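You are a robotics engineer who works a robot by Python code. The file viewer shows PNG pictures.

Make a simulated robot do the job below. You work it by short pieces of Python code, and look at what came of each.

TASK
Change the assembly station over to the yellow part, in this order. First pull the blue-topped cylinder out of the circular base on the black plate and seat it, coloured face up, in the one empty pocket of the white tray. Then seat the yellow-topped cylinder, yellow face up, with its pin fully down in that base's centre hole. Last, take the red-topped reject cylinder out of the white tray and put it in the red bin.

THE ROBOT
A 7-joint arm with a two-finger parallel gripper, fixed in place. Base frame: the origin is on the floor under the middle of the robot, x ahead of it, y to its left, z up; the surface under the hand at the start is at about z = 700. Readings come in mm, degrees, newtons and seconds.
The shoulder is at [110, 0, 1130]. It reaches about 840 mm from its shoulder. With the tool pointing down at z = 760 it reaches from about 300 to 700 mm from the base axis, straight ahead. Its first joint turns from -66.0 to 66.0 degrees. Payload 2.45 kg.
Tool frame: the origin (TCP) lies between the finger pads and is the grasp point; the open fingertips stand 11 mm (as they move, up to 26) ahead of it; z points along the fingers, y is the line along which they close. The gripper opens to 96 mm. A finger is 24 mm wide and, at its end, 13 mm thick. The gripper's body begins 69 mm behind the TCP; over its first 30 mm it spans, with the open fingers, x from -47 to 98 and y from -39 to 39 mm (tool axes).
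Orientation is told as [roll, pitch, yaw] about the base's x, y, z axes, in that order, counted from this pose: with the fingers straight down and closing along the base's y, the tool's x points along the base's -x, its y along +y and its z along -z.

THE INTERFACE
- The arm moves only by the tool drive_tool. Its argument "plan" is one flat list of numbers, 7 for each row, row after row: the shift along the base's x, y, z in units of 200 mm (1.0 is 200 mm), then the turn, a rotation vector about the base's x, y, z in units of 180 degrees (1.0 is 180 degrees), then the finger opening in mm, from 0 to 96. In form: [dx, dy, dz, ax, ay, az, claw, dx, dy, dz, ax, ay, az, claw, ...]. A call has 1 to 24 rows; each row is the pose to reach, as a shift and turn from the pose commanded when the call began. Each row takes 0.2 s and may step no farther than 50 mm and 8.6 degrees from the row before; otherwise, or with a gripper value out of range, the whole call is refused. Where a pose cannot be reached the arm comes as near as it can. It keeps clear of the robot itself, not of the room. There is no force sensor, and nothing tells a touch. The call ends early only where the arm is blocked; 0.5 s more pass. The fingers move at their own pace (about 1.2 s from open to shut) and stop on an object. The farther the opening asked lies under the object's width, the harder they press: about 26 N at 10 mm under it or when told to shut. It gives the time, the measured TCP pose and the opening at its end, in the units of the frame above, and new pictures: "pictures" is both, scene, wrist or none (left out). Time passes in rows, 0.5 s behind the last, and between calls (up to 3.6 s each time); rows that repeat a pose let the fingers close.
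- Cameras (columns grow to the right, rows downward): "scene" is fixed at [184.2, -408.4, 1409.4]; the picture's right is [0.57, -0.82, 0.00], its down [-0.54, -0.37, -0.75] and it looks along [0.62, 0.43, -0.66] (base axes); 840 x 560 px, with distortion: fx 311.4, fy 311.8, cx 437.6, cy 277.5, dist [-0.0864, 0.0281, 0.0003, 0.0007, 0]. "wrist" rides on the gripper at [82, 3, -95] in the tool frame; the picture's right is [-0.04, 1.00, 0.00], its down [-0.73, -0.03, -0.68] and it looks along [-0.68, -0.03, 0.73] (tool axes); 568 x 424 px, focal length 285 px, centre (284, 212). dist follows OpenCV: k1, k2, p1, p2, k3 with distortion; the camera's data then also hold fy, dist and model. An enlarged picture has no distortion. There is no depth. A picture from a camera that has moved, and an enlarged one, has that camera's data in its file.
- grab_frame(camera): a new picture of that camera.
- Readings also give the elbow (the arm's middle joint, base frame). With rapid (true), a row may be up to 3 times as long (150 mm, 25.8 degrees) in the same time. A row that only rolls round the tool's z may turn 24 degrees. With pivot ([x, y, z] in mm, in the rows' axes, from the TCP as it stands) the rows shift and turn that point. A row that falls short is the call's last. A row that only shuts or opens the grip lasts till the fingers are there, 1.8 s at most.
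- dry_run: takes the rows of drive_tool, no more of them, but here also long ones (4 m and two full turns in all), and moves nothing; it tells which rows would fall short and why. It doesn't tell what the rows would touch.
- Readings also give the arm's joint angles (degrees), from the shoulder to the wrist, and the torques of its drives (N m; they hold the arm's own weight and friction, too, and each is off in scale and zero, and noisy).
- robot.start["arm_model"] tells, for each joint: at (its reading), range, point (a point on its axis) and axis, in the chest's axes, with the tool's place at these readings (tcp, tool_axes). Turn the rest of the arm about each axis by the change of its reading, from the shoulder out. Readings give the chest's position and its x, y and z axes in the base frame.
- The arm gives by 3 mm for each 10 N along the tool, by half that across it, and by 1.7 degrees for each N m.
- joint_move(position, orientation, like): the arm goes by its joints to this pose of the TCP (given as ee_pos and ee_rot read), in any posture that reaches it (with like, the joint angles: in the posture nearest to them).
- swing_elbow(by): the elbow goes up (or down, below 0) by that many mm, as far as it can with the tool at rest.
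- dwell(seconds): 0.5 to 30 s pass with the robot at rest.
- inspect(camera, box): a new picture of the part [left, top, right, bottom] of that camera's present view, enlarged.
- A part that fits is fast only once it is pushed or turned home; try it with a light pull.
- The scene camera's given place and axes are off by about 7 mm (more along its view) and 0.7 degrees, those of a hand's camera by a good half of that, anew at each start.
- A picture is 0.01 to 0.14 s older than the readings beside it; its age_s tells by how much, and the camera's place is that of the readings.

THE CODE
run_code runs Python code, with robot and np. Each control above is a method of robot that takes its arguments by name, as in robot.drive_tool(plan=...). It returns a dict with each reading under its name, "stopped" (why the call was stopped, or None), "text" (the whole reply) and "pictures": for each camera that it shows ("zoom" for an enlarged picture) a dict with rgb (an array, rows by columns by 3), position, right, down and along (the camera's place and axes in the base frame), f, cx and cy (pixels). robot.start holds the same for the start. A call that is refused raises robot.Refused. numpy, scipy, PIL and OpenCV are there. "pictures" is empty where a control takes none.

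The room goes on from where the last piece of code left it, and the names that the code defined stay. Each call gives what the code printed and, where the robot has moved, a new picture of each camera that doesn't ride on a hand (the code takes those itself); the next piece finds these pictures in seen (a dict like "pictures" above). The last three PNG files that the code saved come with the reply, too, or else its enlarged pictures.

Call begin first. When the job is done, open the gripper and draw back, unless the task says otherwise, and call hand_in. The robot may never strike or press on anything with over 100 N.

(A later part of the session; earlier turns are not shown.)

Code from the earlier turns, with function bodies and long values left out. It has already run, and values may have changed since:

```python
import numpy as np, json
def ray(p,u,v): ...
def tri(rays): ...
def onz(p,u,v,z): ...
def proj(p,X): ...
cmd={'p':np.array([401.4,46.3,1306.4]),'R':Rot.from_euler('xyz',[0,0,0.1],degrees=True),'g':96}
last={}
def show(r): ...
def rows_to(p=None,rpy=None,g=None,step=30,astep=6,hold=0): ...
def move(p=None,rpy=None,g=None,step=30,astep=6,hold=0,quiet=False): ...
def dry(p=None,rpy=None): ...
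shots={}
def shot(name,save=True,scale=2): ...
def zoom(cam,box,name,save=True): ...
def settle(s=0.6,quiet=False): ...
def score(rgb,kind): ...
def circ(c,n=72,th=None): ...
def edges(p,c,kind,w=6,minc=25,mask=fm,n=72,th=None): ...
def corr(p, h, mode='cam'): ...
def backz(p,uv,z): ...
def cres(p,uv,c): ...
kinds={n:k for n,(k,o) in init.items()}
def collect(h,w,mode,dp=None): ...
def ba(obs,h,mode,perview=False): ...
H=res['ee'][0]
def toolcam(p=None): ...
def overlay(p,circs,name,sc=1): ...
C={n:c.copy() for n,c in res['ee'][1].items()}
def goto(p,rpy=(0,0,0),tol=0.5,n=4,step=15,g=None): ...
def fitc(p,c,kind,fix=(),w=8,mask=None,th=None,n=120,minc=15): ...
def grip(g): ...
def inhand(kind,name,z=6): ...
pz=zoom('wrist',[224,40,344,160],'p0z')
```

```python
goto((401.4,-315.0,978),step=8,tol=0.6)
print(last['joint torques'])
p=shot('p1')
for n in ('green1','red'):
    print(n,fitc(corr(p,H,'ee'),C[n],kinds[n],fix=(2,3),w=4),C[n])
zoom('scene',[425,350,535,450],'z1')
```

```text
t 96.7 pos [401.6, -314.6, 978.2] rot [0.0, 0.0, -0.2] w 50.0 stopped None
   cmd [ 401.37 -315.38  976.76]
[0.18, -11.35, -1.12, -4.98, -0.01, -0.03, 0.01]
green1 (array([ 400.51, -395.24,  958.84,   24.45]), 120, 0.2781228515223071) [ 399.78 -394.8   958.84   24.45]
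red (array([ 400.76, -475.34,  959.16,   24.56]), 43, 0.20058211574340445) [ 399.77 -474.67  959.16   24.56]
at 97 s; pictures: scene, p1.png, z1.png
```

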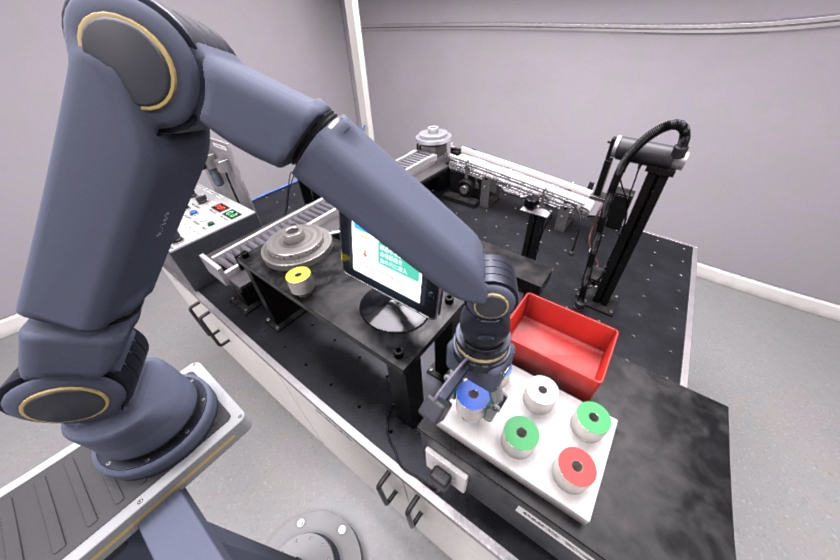

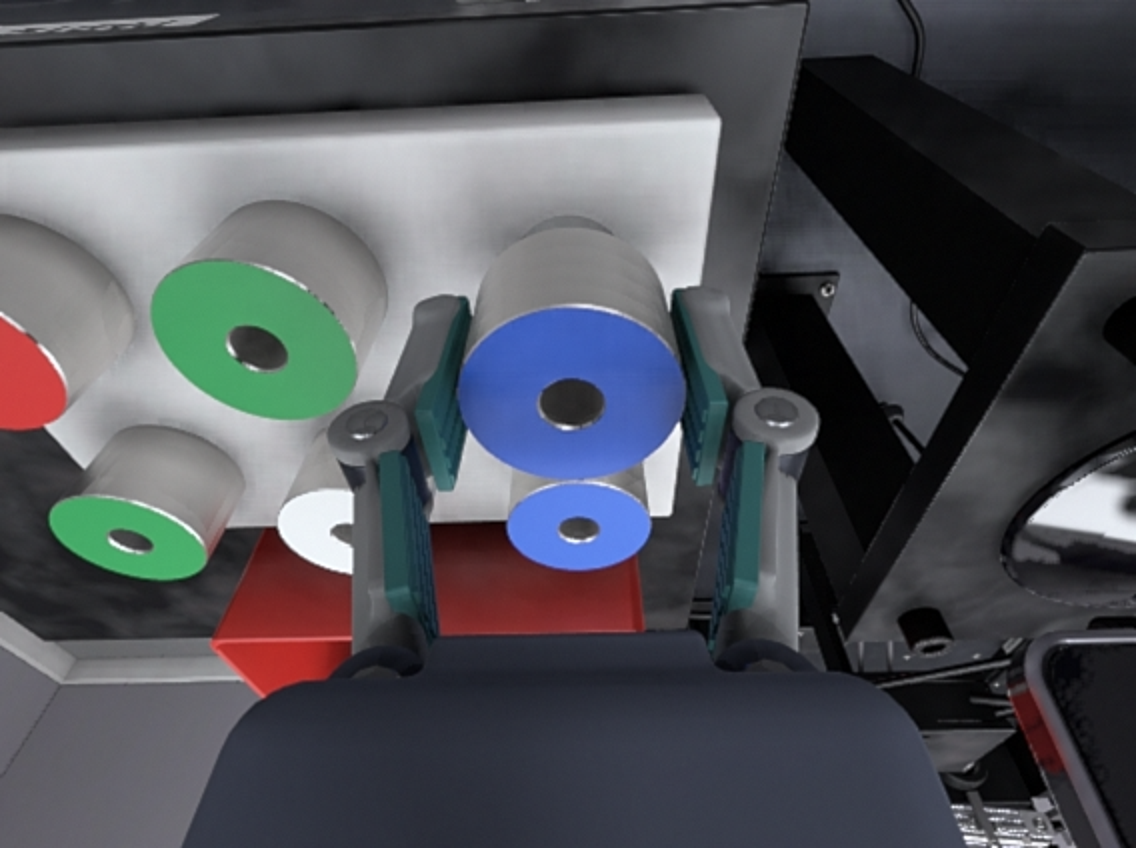

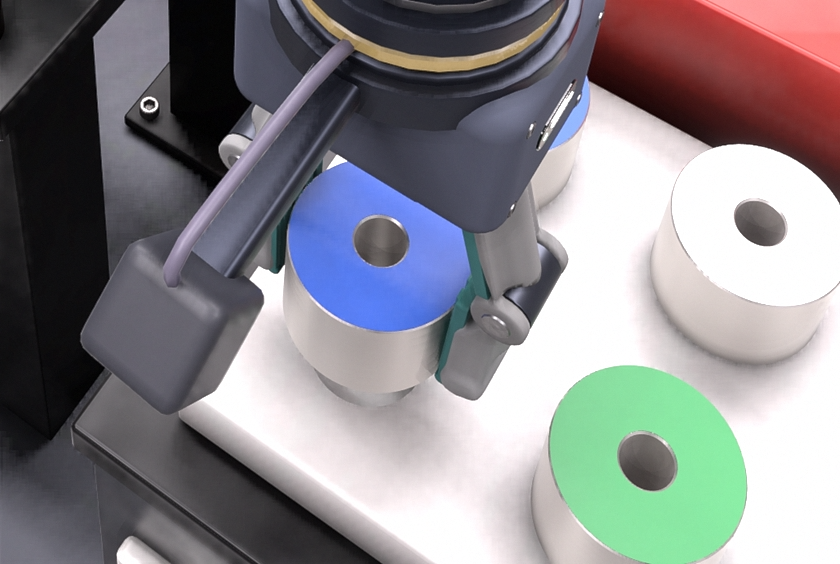

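```python
def descend(xy,zend,dz=3,lag=3.0):
    z0=last['ee_pos'][2]-cmd['p'][2]
    while last['ee_pos'][2]>zend+0.5:
        e=np.array(xy)-np.array(last['ee_pos'][:2])
        st=min(dz,last['ee_pos'][2]-zend+0.3)
        move(cmd['p']+np.r_[np.clip(0.5*e,-0.6,0.6),-st],step=1.5,quiet=True);settle(0.5,True)
        print(last['ee_pos'],last['ee_rot'],'cmd',cmd['p'],last['joint torques'])
        if last['ee_pos'][2]-cmd['p'][2]>max(z0,1.5)+lag: print('lagging: contact');return False
    return True
descend((401.9,-315.3),961)
inhand('blue','g2z');zoom('scene',[425,350,535,450],'z1')
```

```text
[401.6, -315.4, 974.5] [0.0, 0.1, -0.2] cmd [ 401.52 -315.73  973.76] [0.31, -11.58, -1.23, -5.08, -0.03, 0.02, -0.01]
[402.4, -314.8, 972.3] [0.1, 0.1, -0.2] cmd [ 401.67 -315.68  970.76] [0.32, -11.6, -1.21, -4.96, -0.02, -0.01, -0.02]
[401.4, -315.4, 968.9] [0.0, 0.1, -0.2] cmd [ 401.42 -315.93  967.76] [0.19, -11.78, -1.13, -4.98, -0.03, 0.0, -0.01]
[402.3, -315.7, 965.9] [0.0, 0.1, -0.2] cmd [ 401.67 -315.88  964.76] [0.29, -11.66, -1.19, -4.83, -0.03, 0.02, 0.01]
[401.2, -315.4, 962.9] [0.0, 0.1, -0.2] cmd [ 401.47 -315.68  961.76] [0.11, -11.64, -1.05, -4.81, -0.03, 0.01, -0.02]
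[401.4, -314.2, 960.7] [0.0, 0.0, -0.2] cmd [ 401.82 -315.63  959.56] [0.2, -11.54, -1.14, -4.8, -0.01, 0.01, -0.02]
in hand (array([-1.35,  0.16,  6.62, 24.6 ]), 120, 0.15927545739423987)
at 105 s; pictures: scene, g2z.png, z1.png
```

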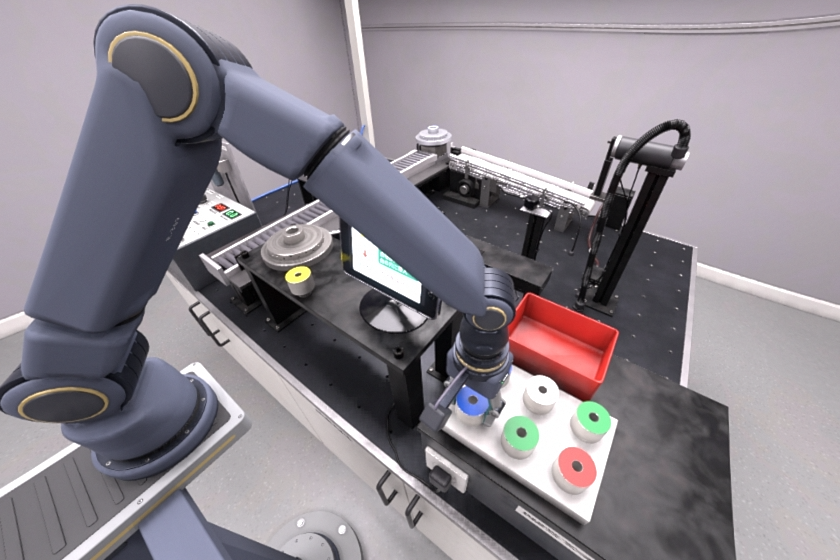

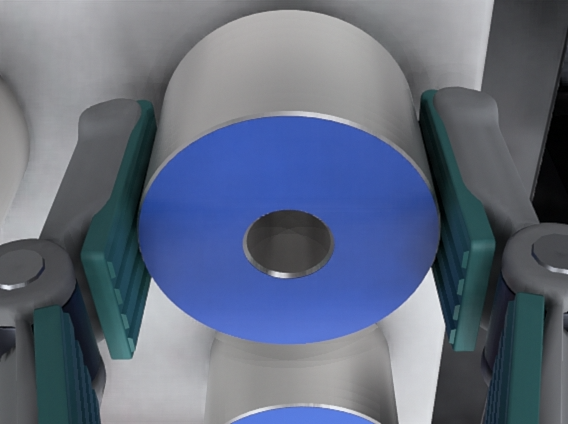

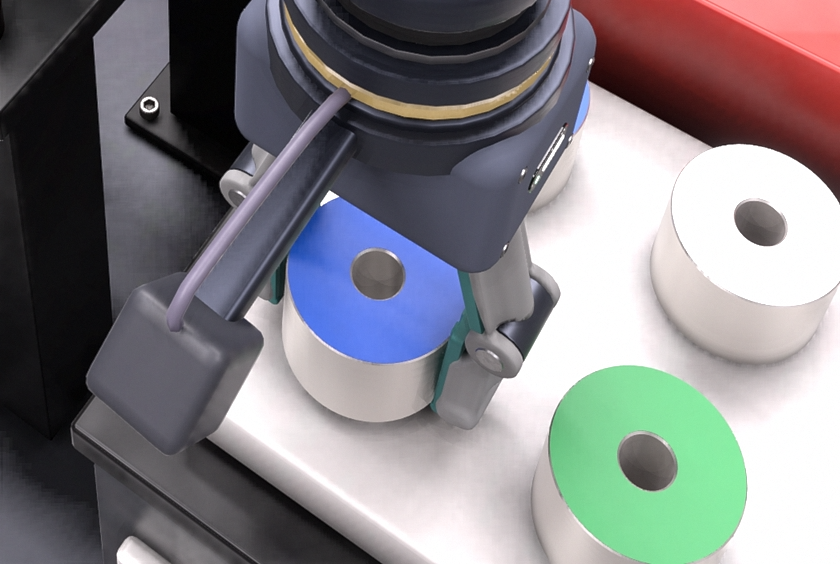

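```python
descend((401.7,-315.1),949.5,dz=2,lag=1.0)
inhand('blue','g2z');zoom('scene',[425,350,535,450],'z1')
```

```text
[400.4, -316.5, 957.9] [0.0, 0.1, -0.2] cmd [ 401.97 -316.08  957.56] [0.02, -11.7, -1.1, -4.77, -0.02, 0.02, -0.03]
[403.2, -315.5, 956.4] [0.0, 0.0, -0.2] cmd [ 402.57 -315.48  955.56] [0.03, -11.83, -1.03, -4.74, -0.03, 0.03, -0.02]
[402.6, -315.3, 953.2] [0.0, 0.0, -0.2] cmd [ 401.97 -315.28  953.56] [0.22, -11.7, -1.25, -4.8, -0.05, 0.0, 0.0]
[401.9, -315.2, 952.0] [0.0, 0.0, -0.2] cmd [ 401.52 -315.18  951.56] [0.18, -11.54, -1.21, -4.57, 0.0, 0.01, -0.03]
[401.4, -316.1, 952.3] [0.0, 0.1, -0.2] cmd [ 401.42 -315.13  949.56] [-0.24, -9.94, -1.21, -3.77, -0.06, -0.37, 0.0]
lagging: contact
in hand (array([-1.37,  0.16,  6.64, 24.6 ]), 120, 0.17493180259263585)
at 111 s; pictures: scene, g2z.png, z1.png
```

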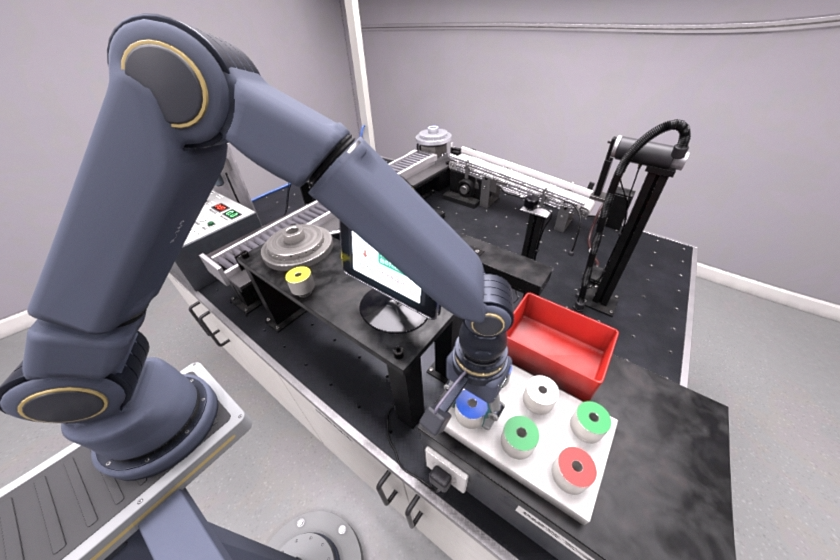

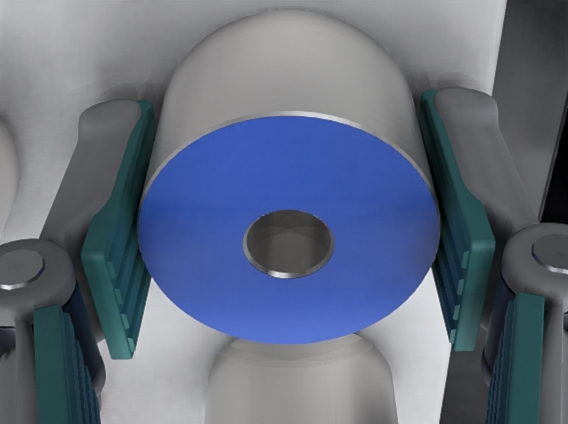

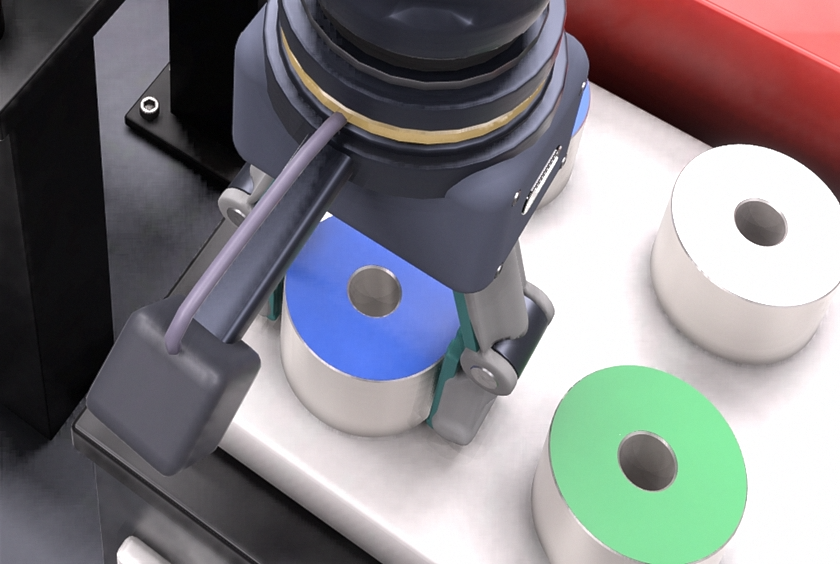

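```python
move(cmd['p']+[0,0,1],quiet=True);grip(61)
move(cmd['p']+[0,0,40],step=5);move((400,-340,1060),step=15);settle()
p=shot('p2');pz=zoom('wrist',[150,20,390,200],'p2z')
for n,c in (('blue',[400,-315,959,24.6]),('green',C['green1'])):
    print(n,fitc(corr(pz,H,'ee'),c,n,fix=(3,),w=8))
zoom('scene',[425,340,555,470],'z1')
```

```text
t 113.1 pos [401.4, -316.1, 952.3] rot [0.0, 0.1, -0.2] w 60.1 stopped None
t 115.1 pos [402.7, -315.3, 993.5] rot [0.0, 0.0, -0.2] w 60.1 stopped None
t 116.5 pos [400.2, -339.6, 1061.2] rot [0.0, 0.1, -0.2] w 60.1 stopped None
t 117.1 pos [399.3, -339.9, 1059.6] rot [0.0, 0.1, -0.2] w 60.1 stopped None
blue (array([ 398.5 , -314.94,  957.47,   24.6 ]), 120, 0.06344458682893395)
green (array([ 399.08, -394.75,  958.37,   24.45]), 120, 0.10080925937221236)
at 117 s; pictures: scene, p2.png, p2z.png, z1.png
```

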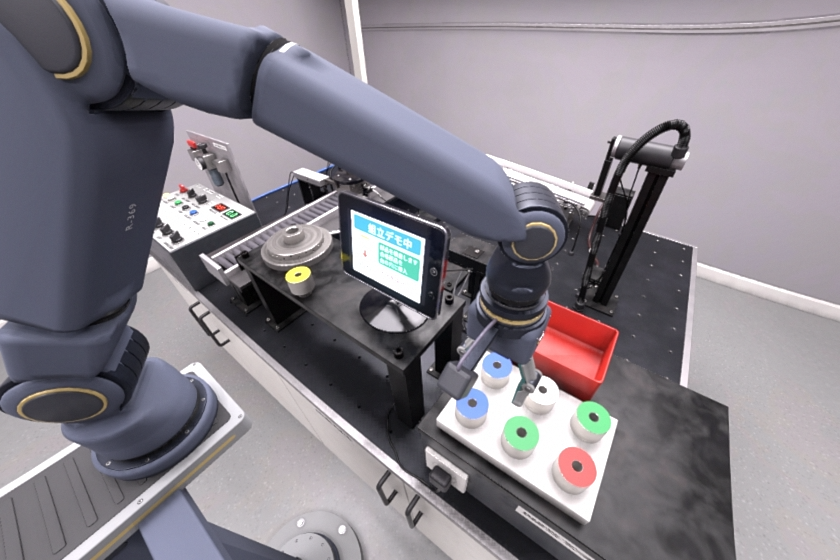

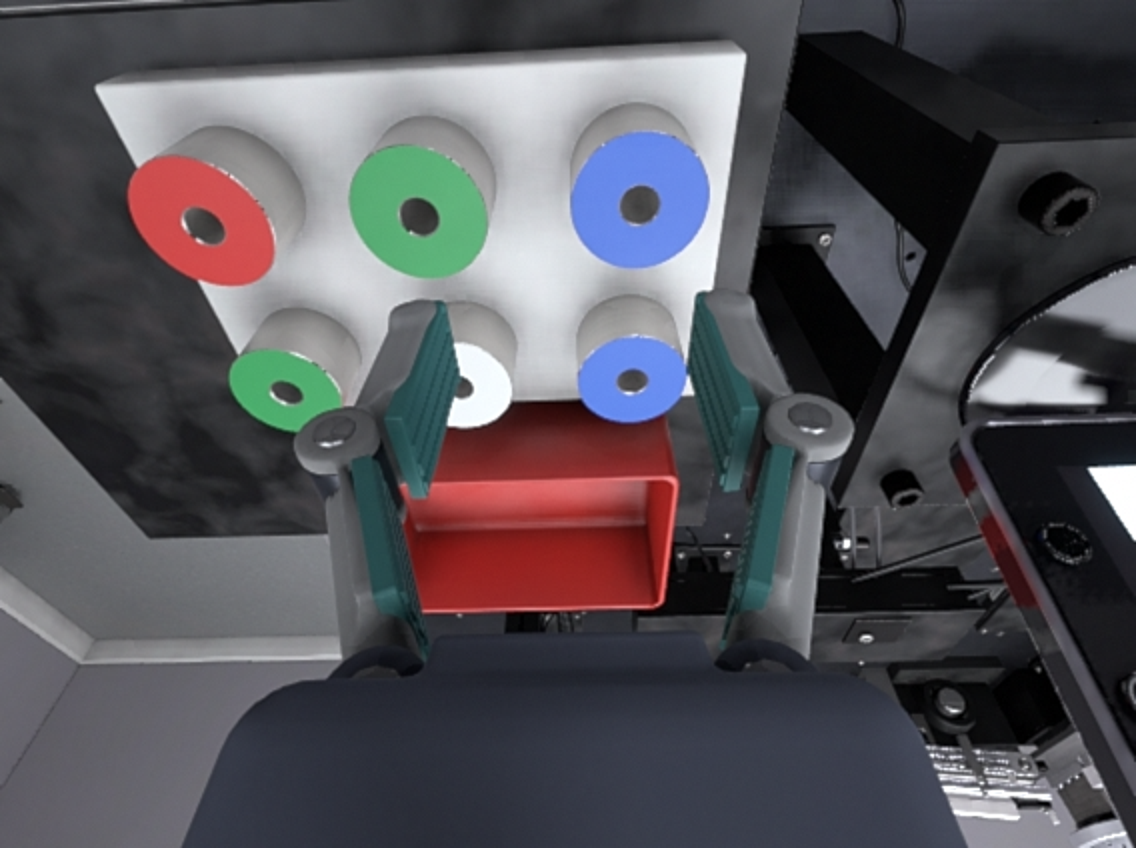

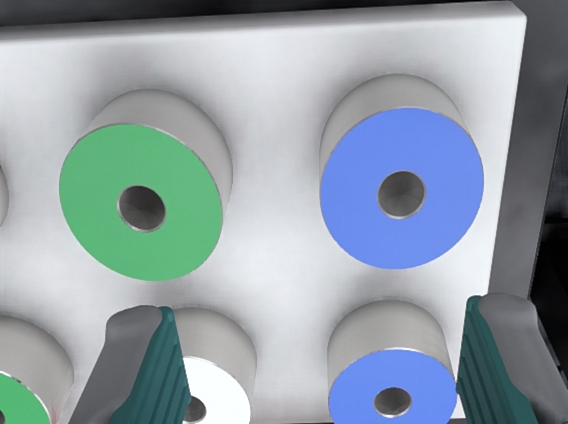

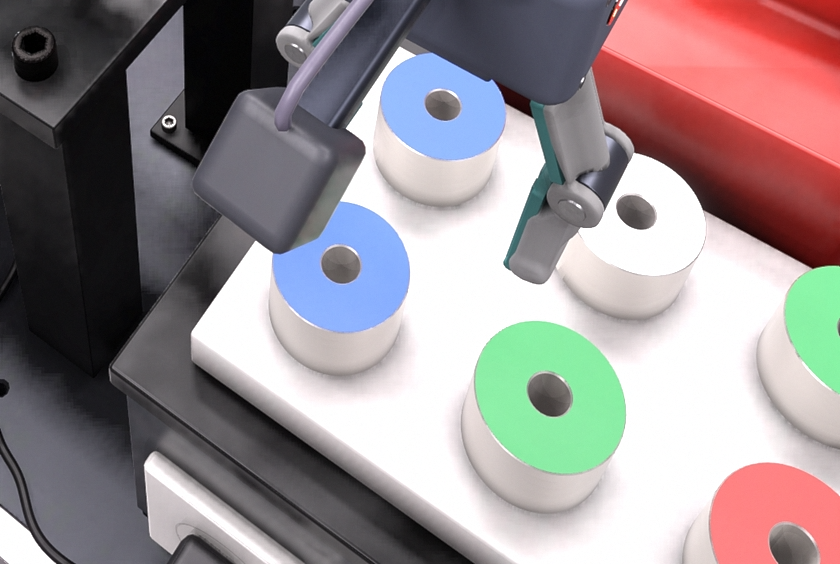

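```python
move((380,-320,1260),g=72,step=25);move((400,220,1260),step=25);move((500,250,1120),step=20)
goto((500.5,250,1070),tol=0.8,n=2)
p=shot('h0');pz=zoom('wrist',[229,70,339,180],'h0z')
overlay(corr(pz,H,'ee'),[[500,250,1007.5,25],[500,250,1007.5,17]],'h0o',2)
```

```text
t 119.3 pos [379.1, -318.8, 1260.6] rot [0.0, 0.0, -0.2] w 71.6 stopped None
t 124.0 pos [400.2, 219.8, 1260.5] rot [-0.2, 0.1, -0.2] w 71.6 stopped None
t 126.2 pos [499.8, 250.8, 1120.4] rot [-0.1, 0.2, -0.2] w 71.6 stopped None
t 129.9 pos [500.4, 249.8, 1069.3] rot [0.0, 0.1, -0.2] w 71.6 stopped None
   cmd [ 500.88  249.81 1068.98]
at 130 s; pictures: scene, h0.png, h0z.png, h0o.png
```

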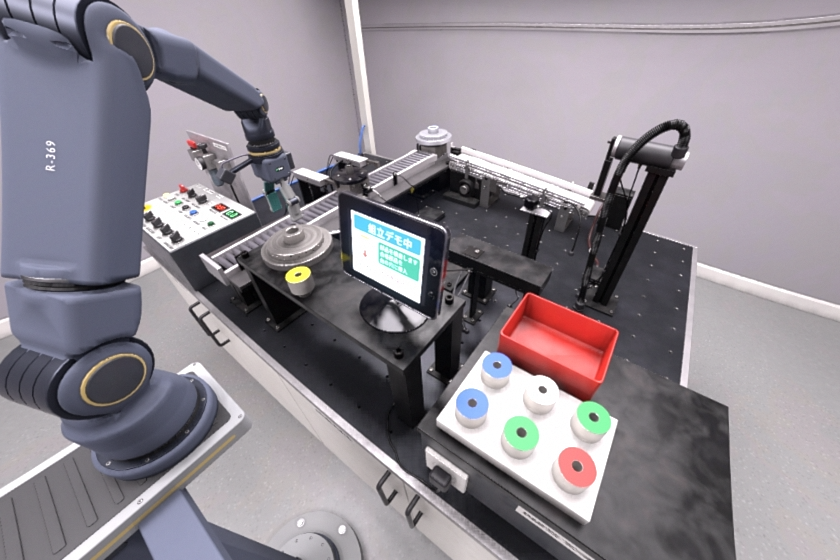

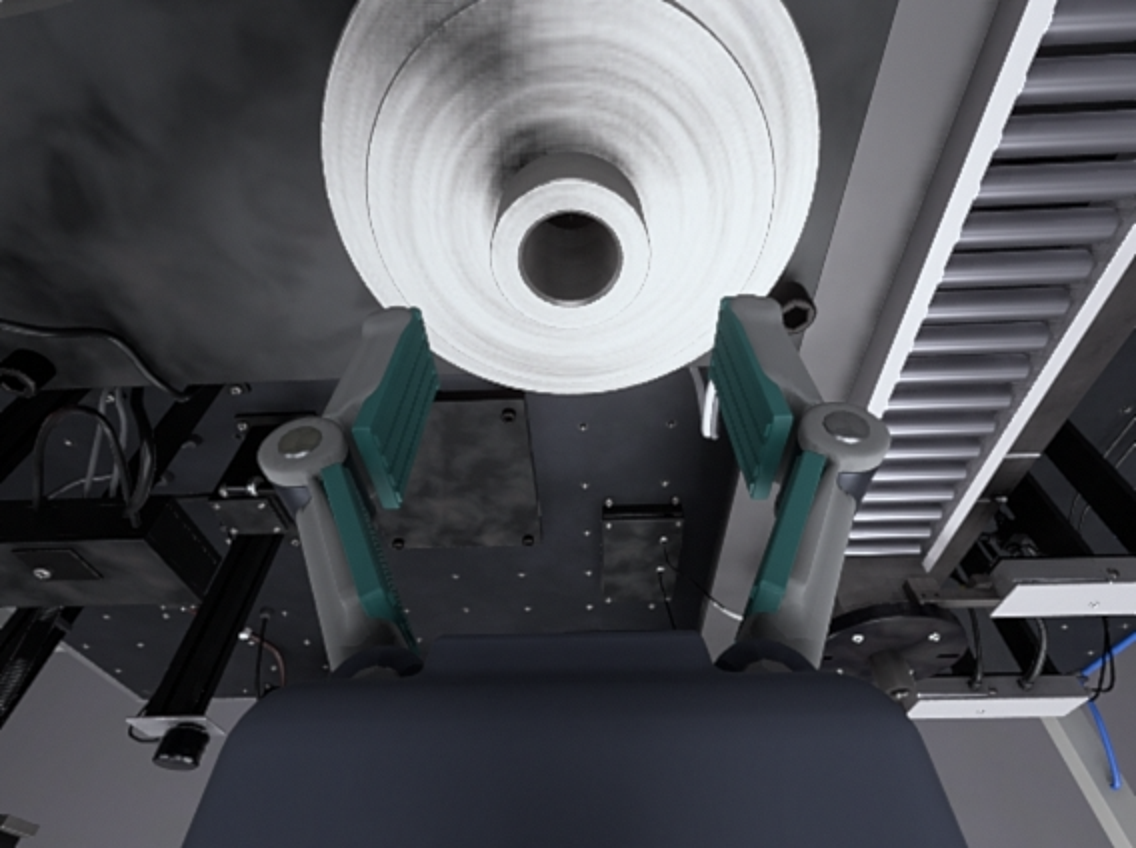

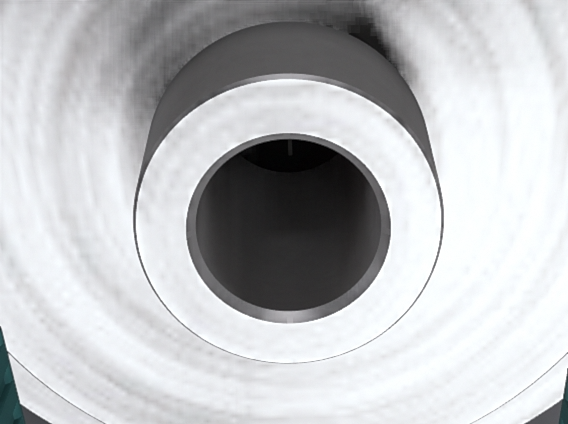

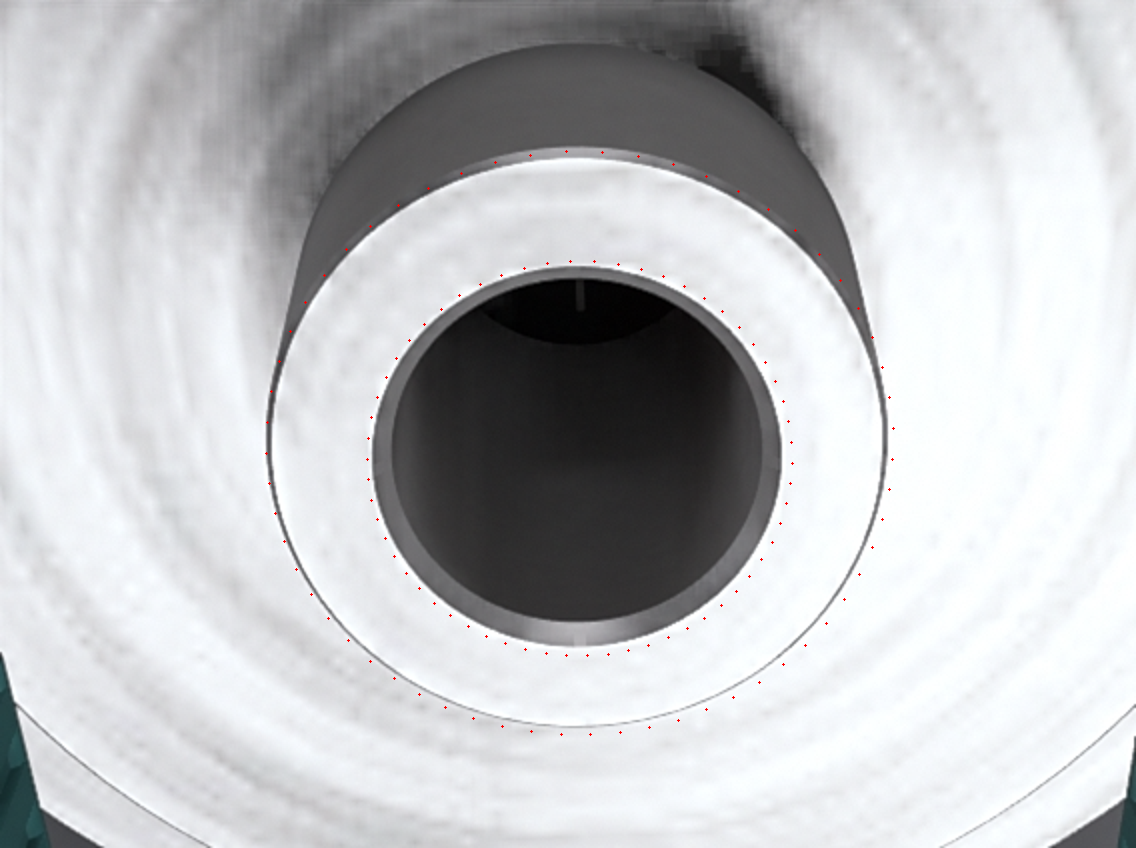

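```python
hc=fitc(corr(pz,H,'ee'),[500,250,1007.5,16.4],'dark',fix=(2,),w=6,minc=60);print(hc)
pc=corr(p,H,'ee')
# rim of the base
for z in (965,968,971):
    X,_=backz(pc,np.array([[322,140],[820,140],[570,393]])/2,z);print(z,X)
rim=fitc(pc,[500,250,968,80],'light',fix=(0,1),w=8,th=np.linspace(-1.7,1.7,100),minc=80);print(rim)
rim=fitc(pc,[hc[0][0],hc[0][1],rim[0][2],rim[0][3]],'light',fix=(0,1),w=4,th=np.linspace(-1.7,1.7,100),minc=80);print(rim)
rim2=fitc(pc,rim[0],'light',fix=(2,3),w=4,th=np.linspace(-1.7,1.7,100),minc=80);print(rim2)
move((490,240,1100),step=15);move((409,102,1090),step=20)
goto((409.2,101.6,1035),tol=0.8,n=2)
p=shot('y0');pz=zoom('wrist',[214,70,354,210],'y0z');print(fitc(corr(pz,H,'ee'),C['yellow'],'yellow',fix=(3,),w=10))
```

```text
(array([ 499.74,  249.77, 1007.5 ,   16.35]), 120, 0.06360911283241044)
965 [[473.65 167.22 965.  ]
 [480.74 334.62 965.  ]
 [587.53 246.18 965.  ]]
968 [[472.82 168.47 968.  ]
 [479.81 333.42 968.  ]
 [585.04 246.28 968.  ]]
971 [[472.   169.72 971.  ]
 [478.88 332.23 971.  ]
 [582.55 246.37 971.  ]]
(array([500.  , 250.  , 967.79,  85.92]), 83, 0.1863355708341485)
(array([499.74, 249.77, 968.36,  85.69]), 84, 0.08086714422395667)
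(array([499.74, 249.8 , 968.36,  85.69]), 84, 0.06283348893044793)
t 131.0 pos [488.7, 239.3, 1101.0] rot [0.0, 0.1, -0.2] w 71.6 stopped None
t 133.1 pos [408.0, 103.7, 1091.9] rot [0.1, 0.0, -0.2] w 71.6 stopped None
t 137.1 pos [408.8, 101.6, 1035.7] rot [0.0, 0.1, -0.2] w 71.6 stopped None
   cmd [ 408.83  102.38 1034.41]
(array([ 409.3 ,  101.36, 1002.33,   24.8 ]), 120, 0.06791310850867896)
at 137 s; pictures: scene, y0.png, y0z.png
```

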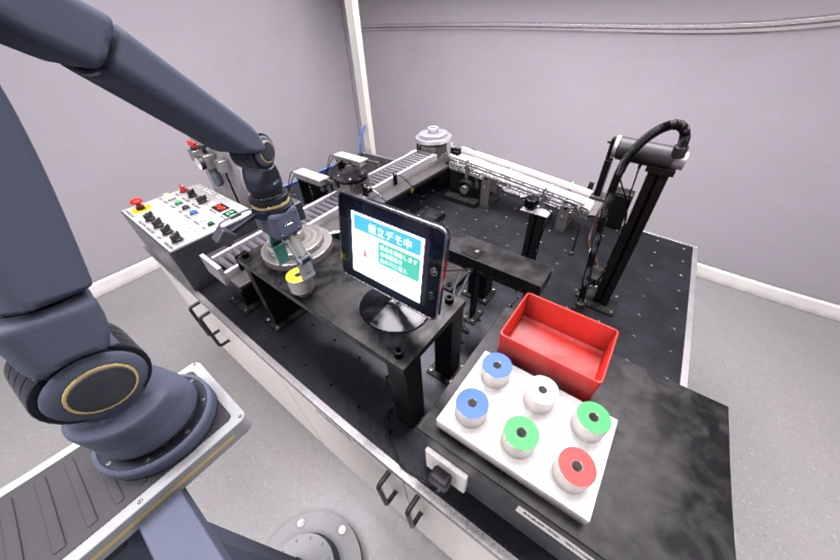

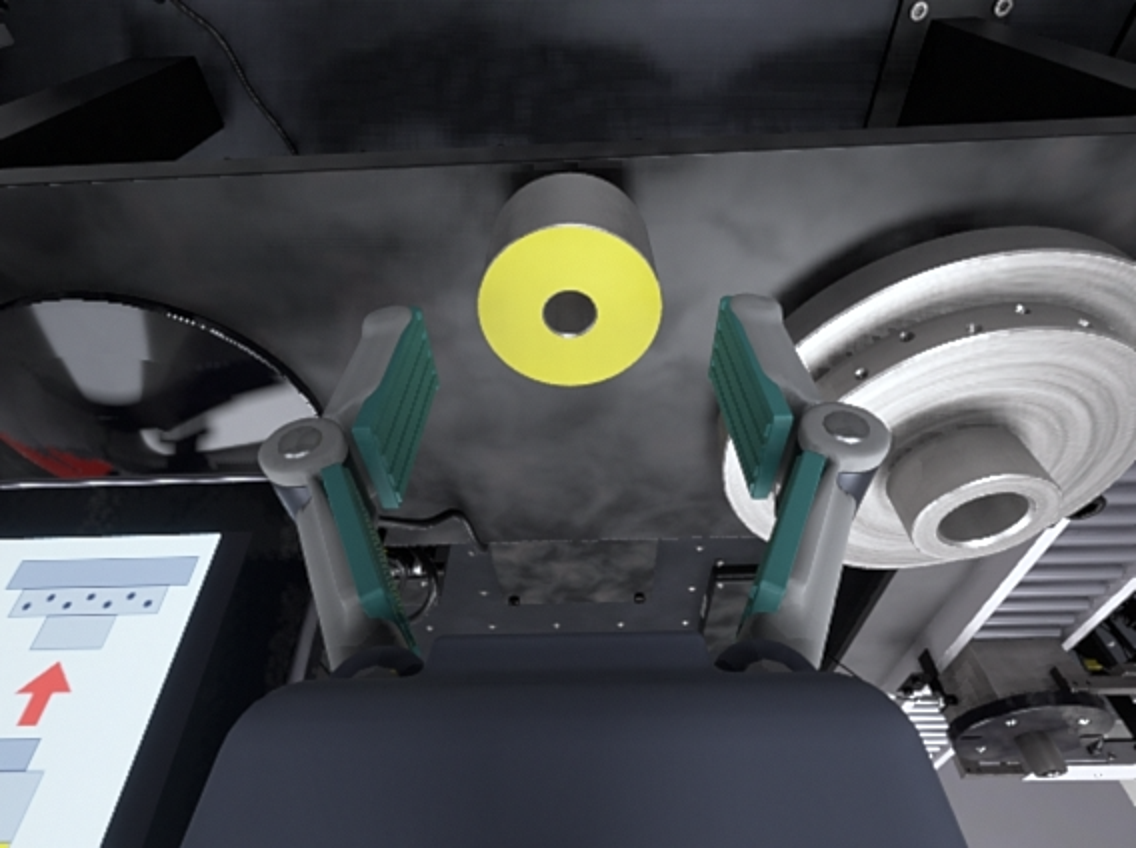

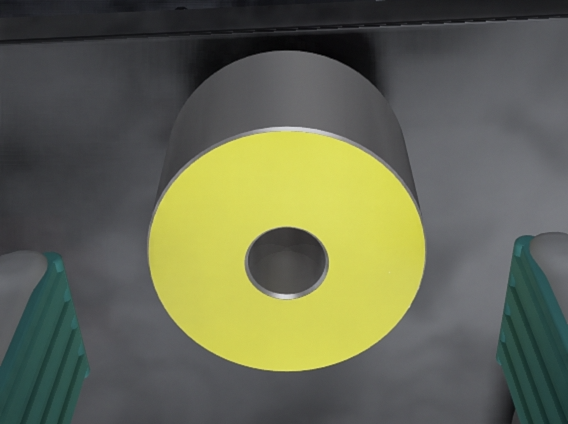

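```python
goto((409.6,101.4,995.8),step=6,tol=0.6,n=3)
inhand('yellow','g1z');zoom('scene',[255,210,345,310],'z1')
```

```text
t 142.3 pos [408.9, 100.2, 995.6] rot [0.0, 0.1, -0.2] w 71.6 stopped None
   cmd [409.42 100.35 994.22]
in hand (array([-0.32,  1.55,  6.91, 24.6 ]), 120, 0.0820886144661889)
at 142 s; pictures: scene, g1z.png, z1.png
```

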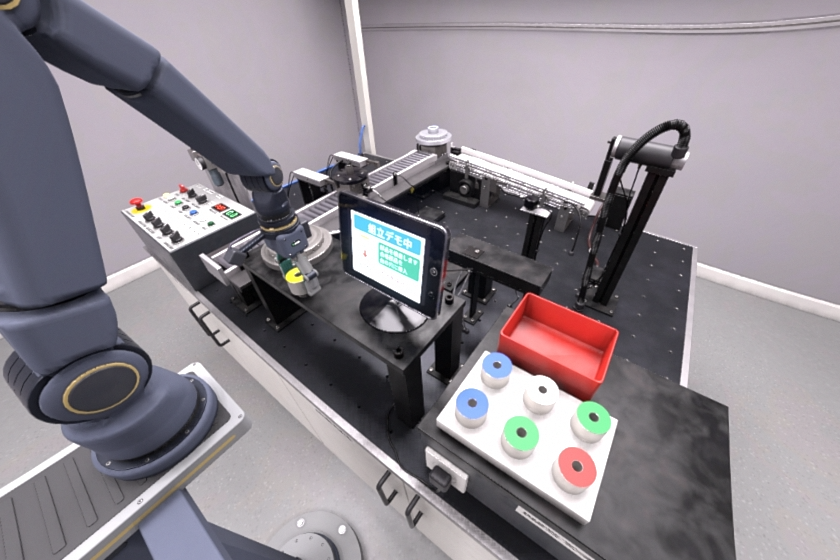

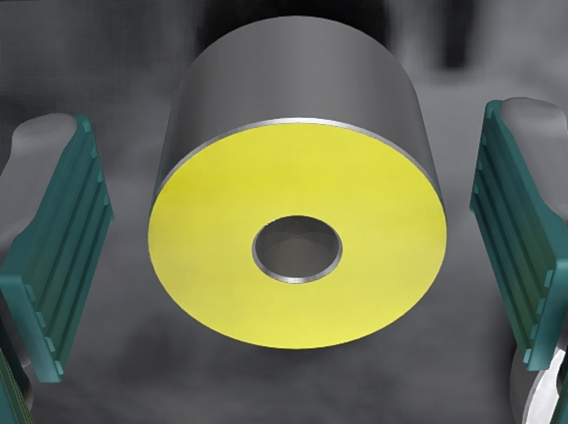

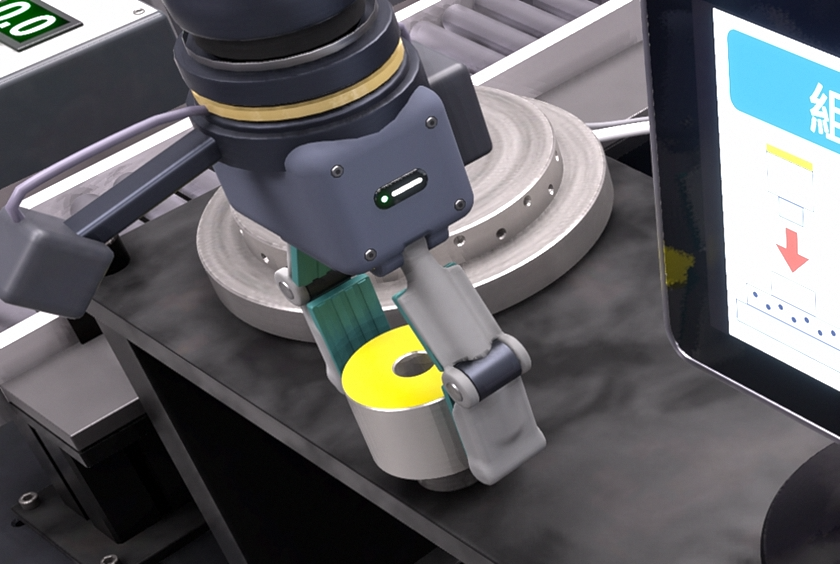

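```python
move(cmd['p']+[0.3,1.4,0],hold=1);settle();inhand('yellow','g1z')
grip(56);grip(36)
hy=inhand('yellow','g1z')
move(cmd['p']+[0,0,15],step=4);move(cmd['p']+[0,0,85],step=15);settle()
hy=inhand('yellow','g2z');zoom('scene',[235,170,335,290],'z1')
```

```text
t 142.8 pos [409.9, 102.1, 995.9] rot [0.0, 0.1, -0.2] w 71.6 stopped None
t 143.4 pos [409.8, 102.0, 995.9] rot [0.0, 0.1, -0.2] w 71.6 stopped None
in hand (array([-0.53,  0.16,  6.91, 24.6 ]), 120, 0.08071632360602038)
t 145.2 pos [409.6, 101.8, 995.8] rot [0.0, 0.1, -0.2] w 55.4 stopped None
t 147.2 pos [409.6, 101.8, 995.9] rot [0.0, 0.1, -0.2] w 49.9 stopped None
in hand (array([-0.65,  0.17,  7.45, 24.6 ]), 120, 0.10737740966243295)
t 148.3 pos [409.2, 102.4, 1009.6] rot [0.0, 0.1, -0.2] w 49.9 stopped None
t 150.0 pos [408.7, 103.9, 1094.7] rot [0.0, 0.1, -0.2] w 49.9 stopped None
t 150.6 pos [408.6, 103.8, 1094.5] rot [0.0, 0.1, -0.2] w 49.9 stopped None
in hand (array([-0.67,  0.17,  7.48, 24.6 ]), 120, 0.08685554048502628)
at 151 s; pictures: scene, g1z.png, g2z.png, z1.png
```

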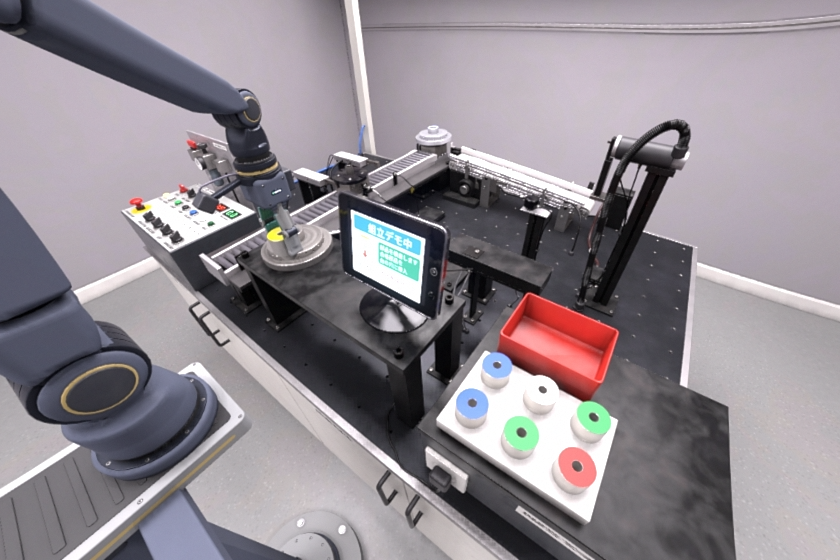

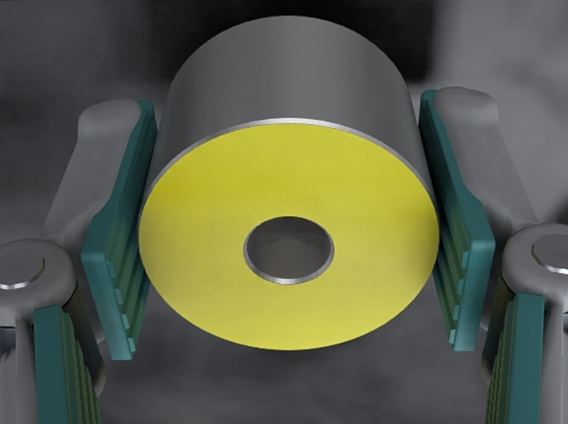

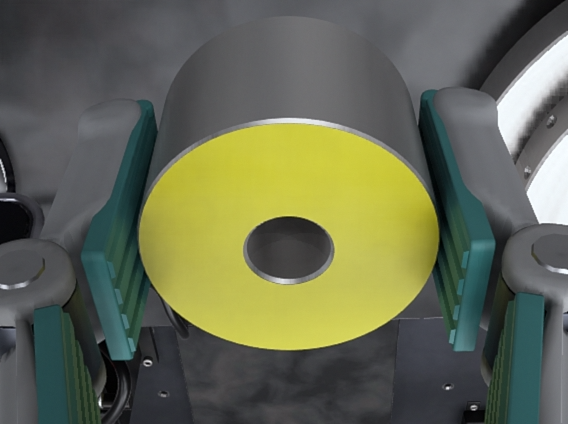

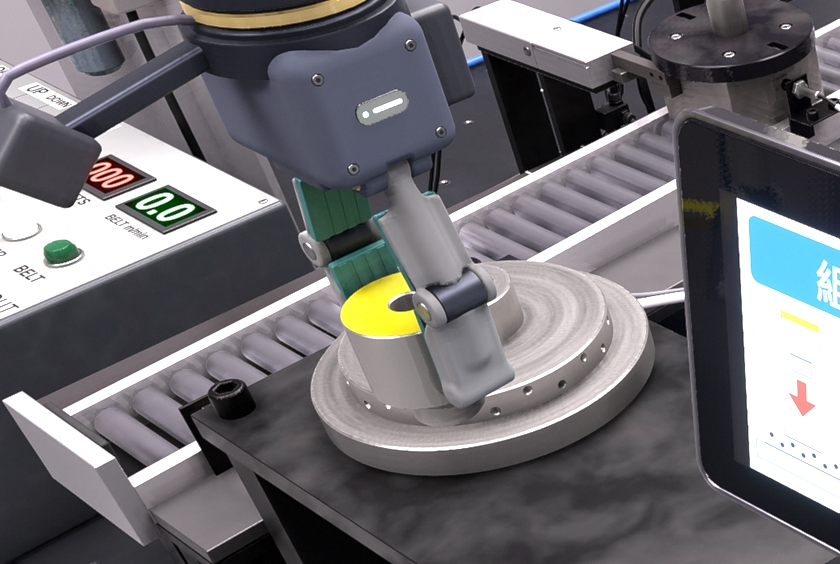

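```python
def rimtool(p,z):
    th=np.r_[np.linspace(-2.3,-1.05,60),np.linspace(1.05,2.3,60)]
    T=toolcam(p)
    return fitc(T,[0,0,z,85.69],'light',fix=(3,),w=8,th=th,minc=80)
print('ref g0 (blue seated at -0.56,0.67,6.69)',rimtool(shots['g0'],968.4-1036))
print('ref h0',rimtool(shots['h0'],968.4-1069.3),fitc(toolcam(shots['h0z']),[0,0,1007.5-1069.3,16.35],'dark',fix=(3,),w=8,minc=60))
move((500,250,1095),step=15)
goto((500.5,249.8,1062),step=6,tol=0.7,n=2)
p=shot('i0');print(rimtool(p,968.4-1062));hy=inhand('yellow','g2z');zoom('scene',[255,180,335,270],'z1')
```

```text
ref g0 (blue seated at -0.56,0.67,6.69) (array([ -1.14,   1.15, -66.84,  85.69]), 113, 0.12206937213545738)
ref h0 (array([  -0.41,   -0.01, -100.89,   85.69]), 113, 0.08279479177358268) (array([ -0.6 ,  -0.03, -61.71,  16.35]), 120, 0.06081562498040323)
t 153.3 pos [501.7, 249.7, 1095.5] rot [0.0, 0.1, -0.2] w 49.9 stopped None
t 157.9 pos [502.1, 249.8, 1062.8] rot [0.0, 0.1, -0.2] w 49.9 stopped None
   cmd [ 502.01  249.04 1060.97]
(array([ -1.96,   1.03, -92.61,  85.69]), 119, 0.07132555057315039)
in hand (array([-0.67,  0.17,  7.49, 24.6 ]), 120, 0.06984317704923934)
at 158 s; pictures: scene, i0.png, g2z.png, z1.png
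```

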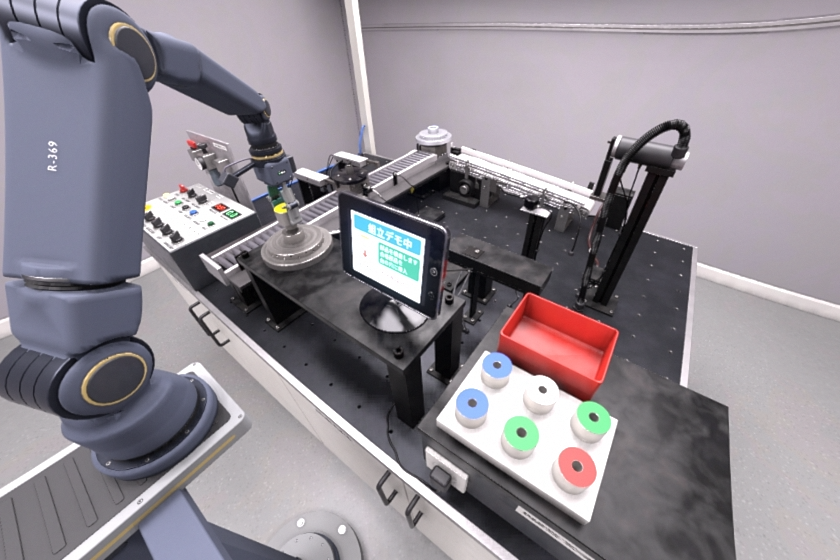

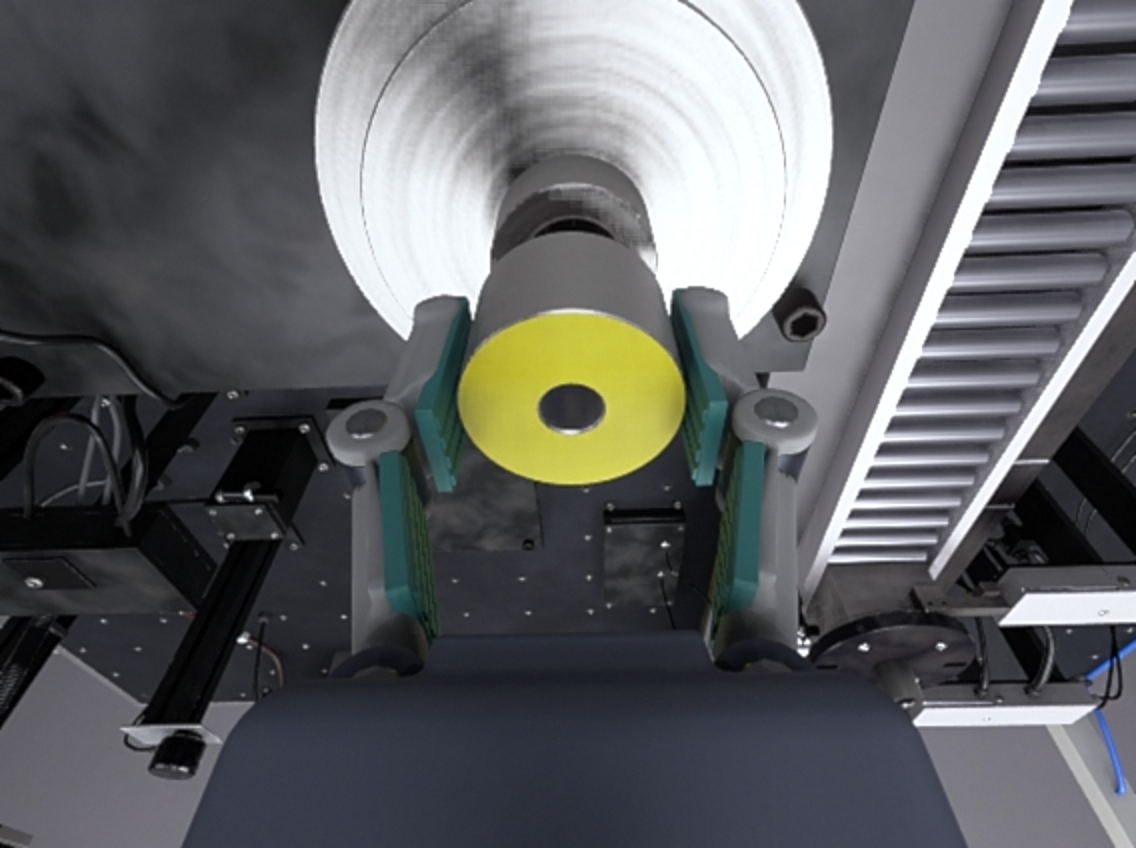

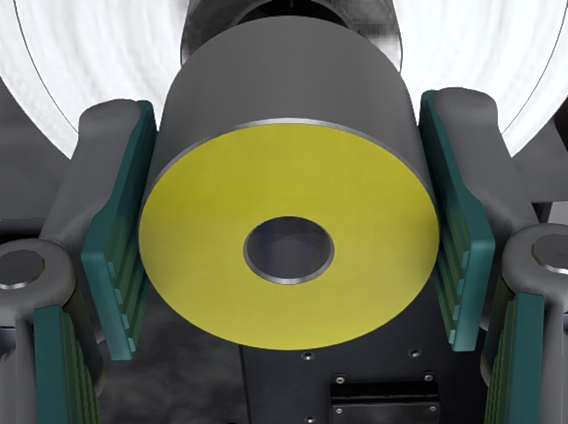

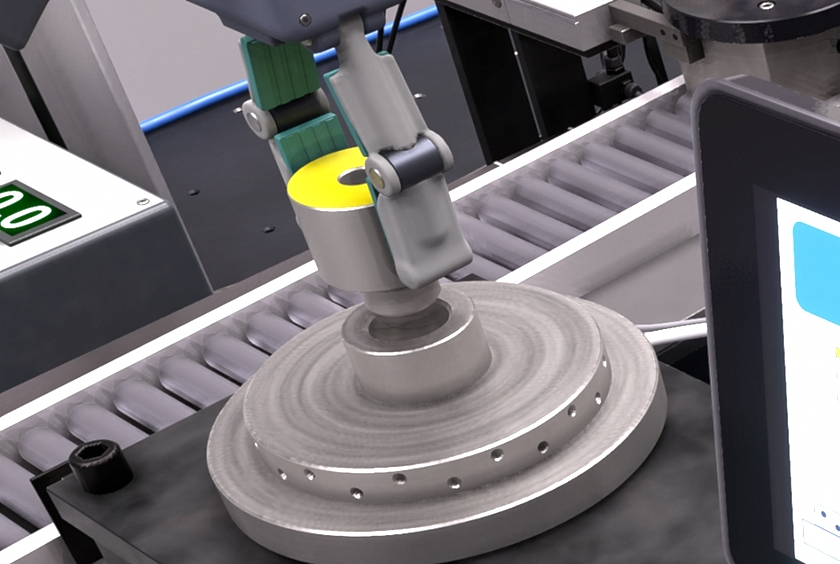

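```python
tgt=np.array([-0.75,0.25])
def meas():
    p=shot('tmp',save=False);c,n,e=rimtool(p,968.4-last['ee_pos'][2]);return c,n,e
def vstep(dz,gain=0.7):
    c,n,e=meas();err=c[:2]-tgt
    move(cmd['p']+np.r_[np.clip(gain*err,-1,1),-dz],step=1.5,quiet=True,hold=1);settle(0.5,True)
    c,n,e=meas()
    print('err',c[:2]-tgt,'zvis',round(968.4-c[2],1),n,last['ee_pos'],last['ee_rot'],'cmdz',round(cmd['p'][2],1),last['joint torques'])
    return c[:2]-tgt,968.4-c[2]
for dz in (0,2,2,1,0): vstep(dz)
zoom('scene',[265,195,325,255],'z1')
```

```text
err [-0.7  -0.08] zvis 1061.5 119 [501.4, 250.2, 1062.9] [0.0, 0.1, -0.2] cmdz 1061.0 [0.28, -11.85, 0.75, -6.0, 0.04, 0.01, 0.0]
err [-0.74 -0.14] zvis 1058.7 119 [501.2, 250.2, 1060.6] [0.0, 0.1, -0.2] cmdz 1059.0 [0.2, -12.29, 0.64, -6.18, 0.0, 0.03, 0.0]
err [0.12 0.46] zvis 1056.5 120 [500.9, 249.9, 1058.0] [0.0, 0.1, -0.2] cmdz 1057.0 [0.19, -12.07, 0.57, -5.83, 0.01, 0.01, -0.02]
err [ 0.71 -0.36] zvis 1055.9 120 [499.5, 249.8, 1057.0] [0.0, 0.1, -0.2] cmdz 1056.0 [0.17, -11.95, 0.6, -6.03, 0.04, -0.01, -0.03]
err [ 0.69 -0.36] zvis 1055.9 120 [499.5, 249.9, 1057.0] [0.0, 0.1, -0.2] cmdz 1056.0 [0.13, -11.98, 0.67, -5.84, 0.02, -0.03, -0.01]
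at 163 s; pictures: scene, z1.png
```

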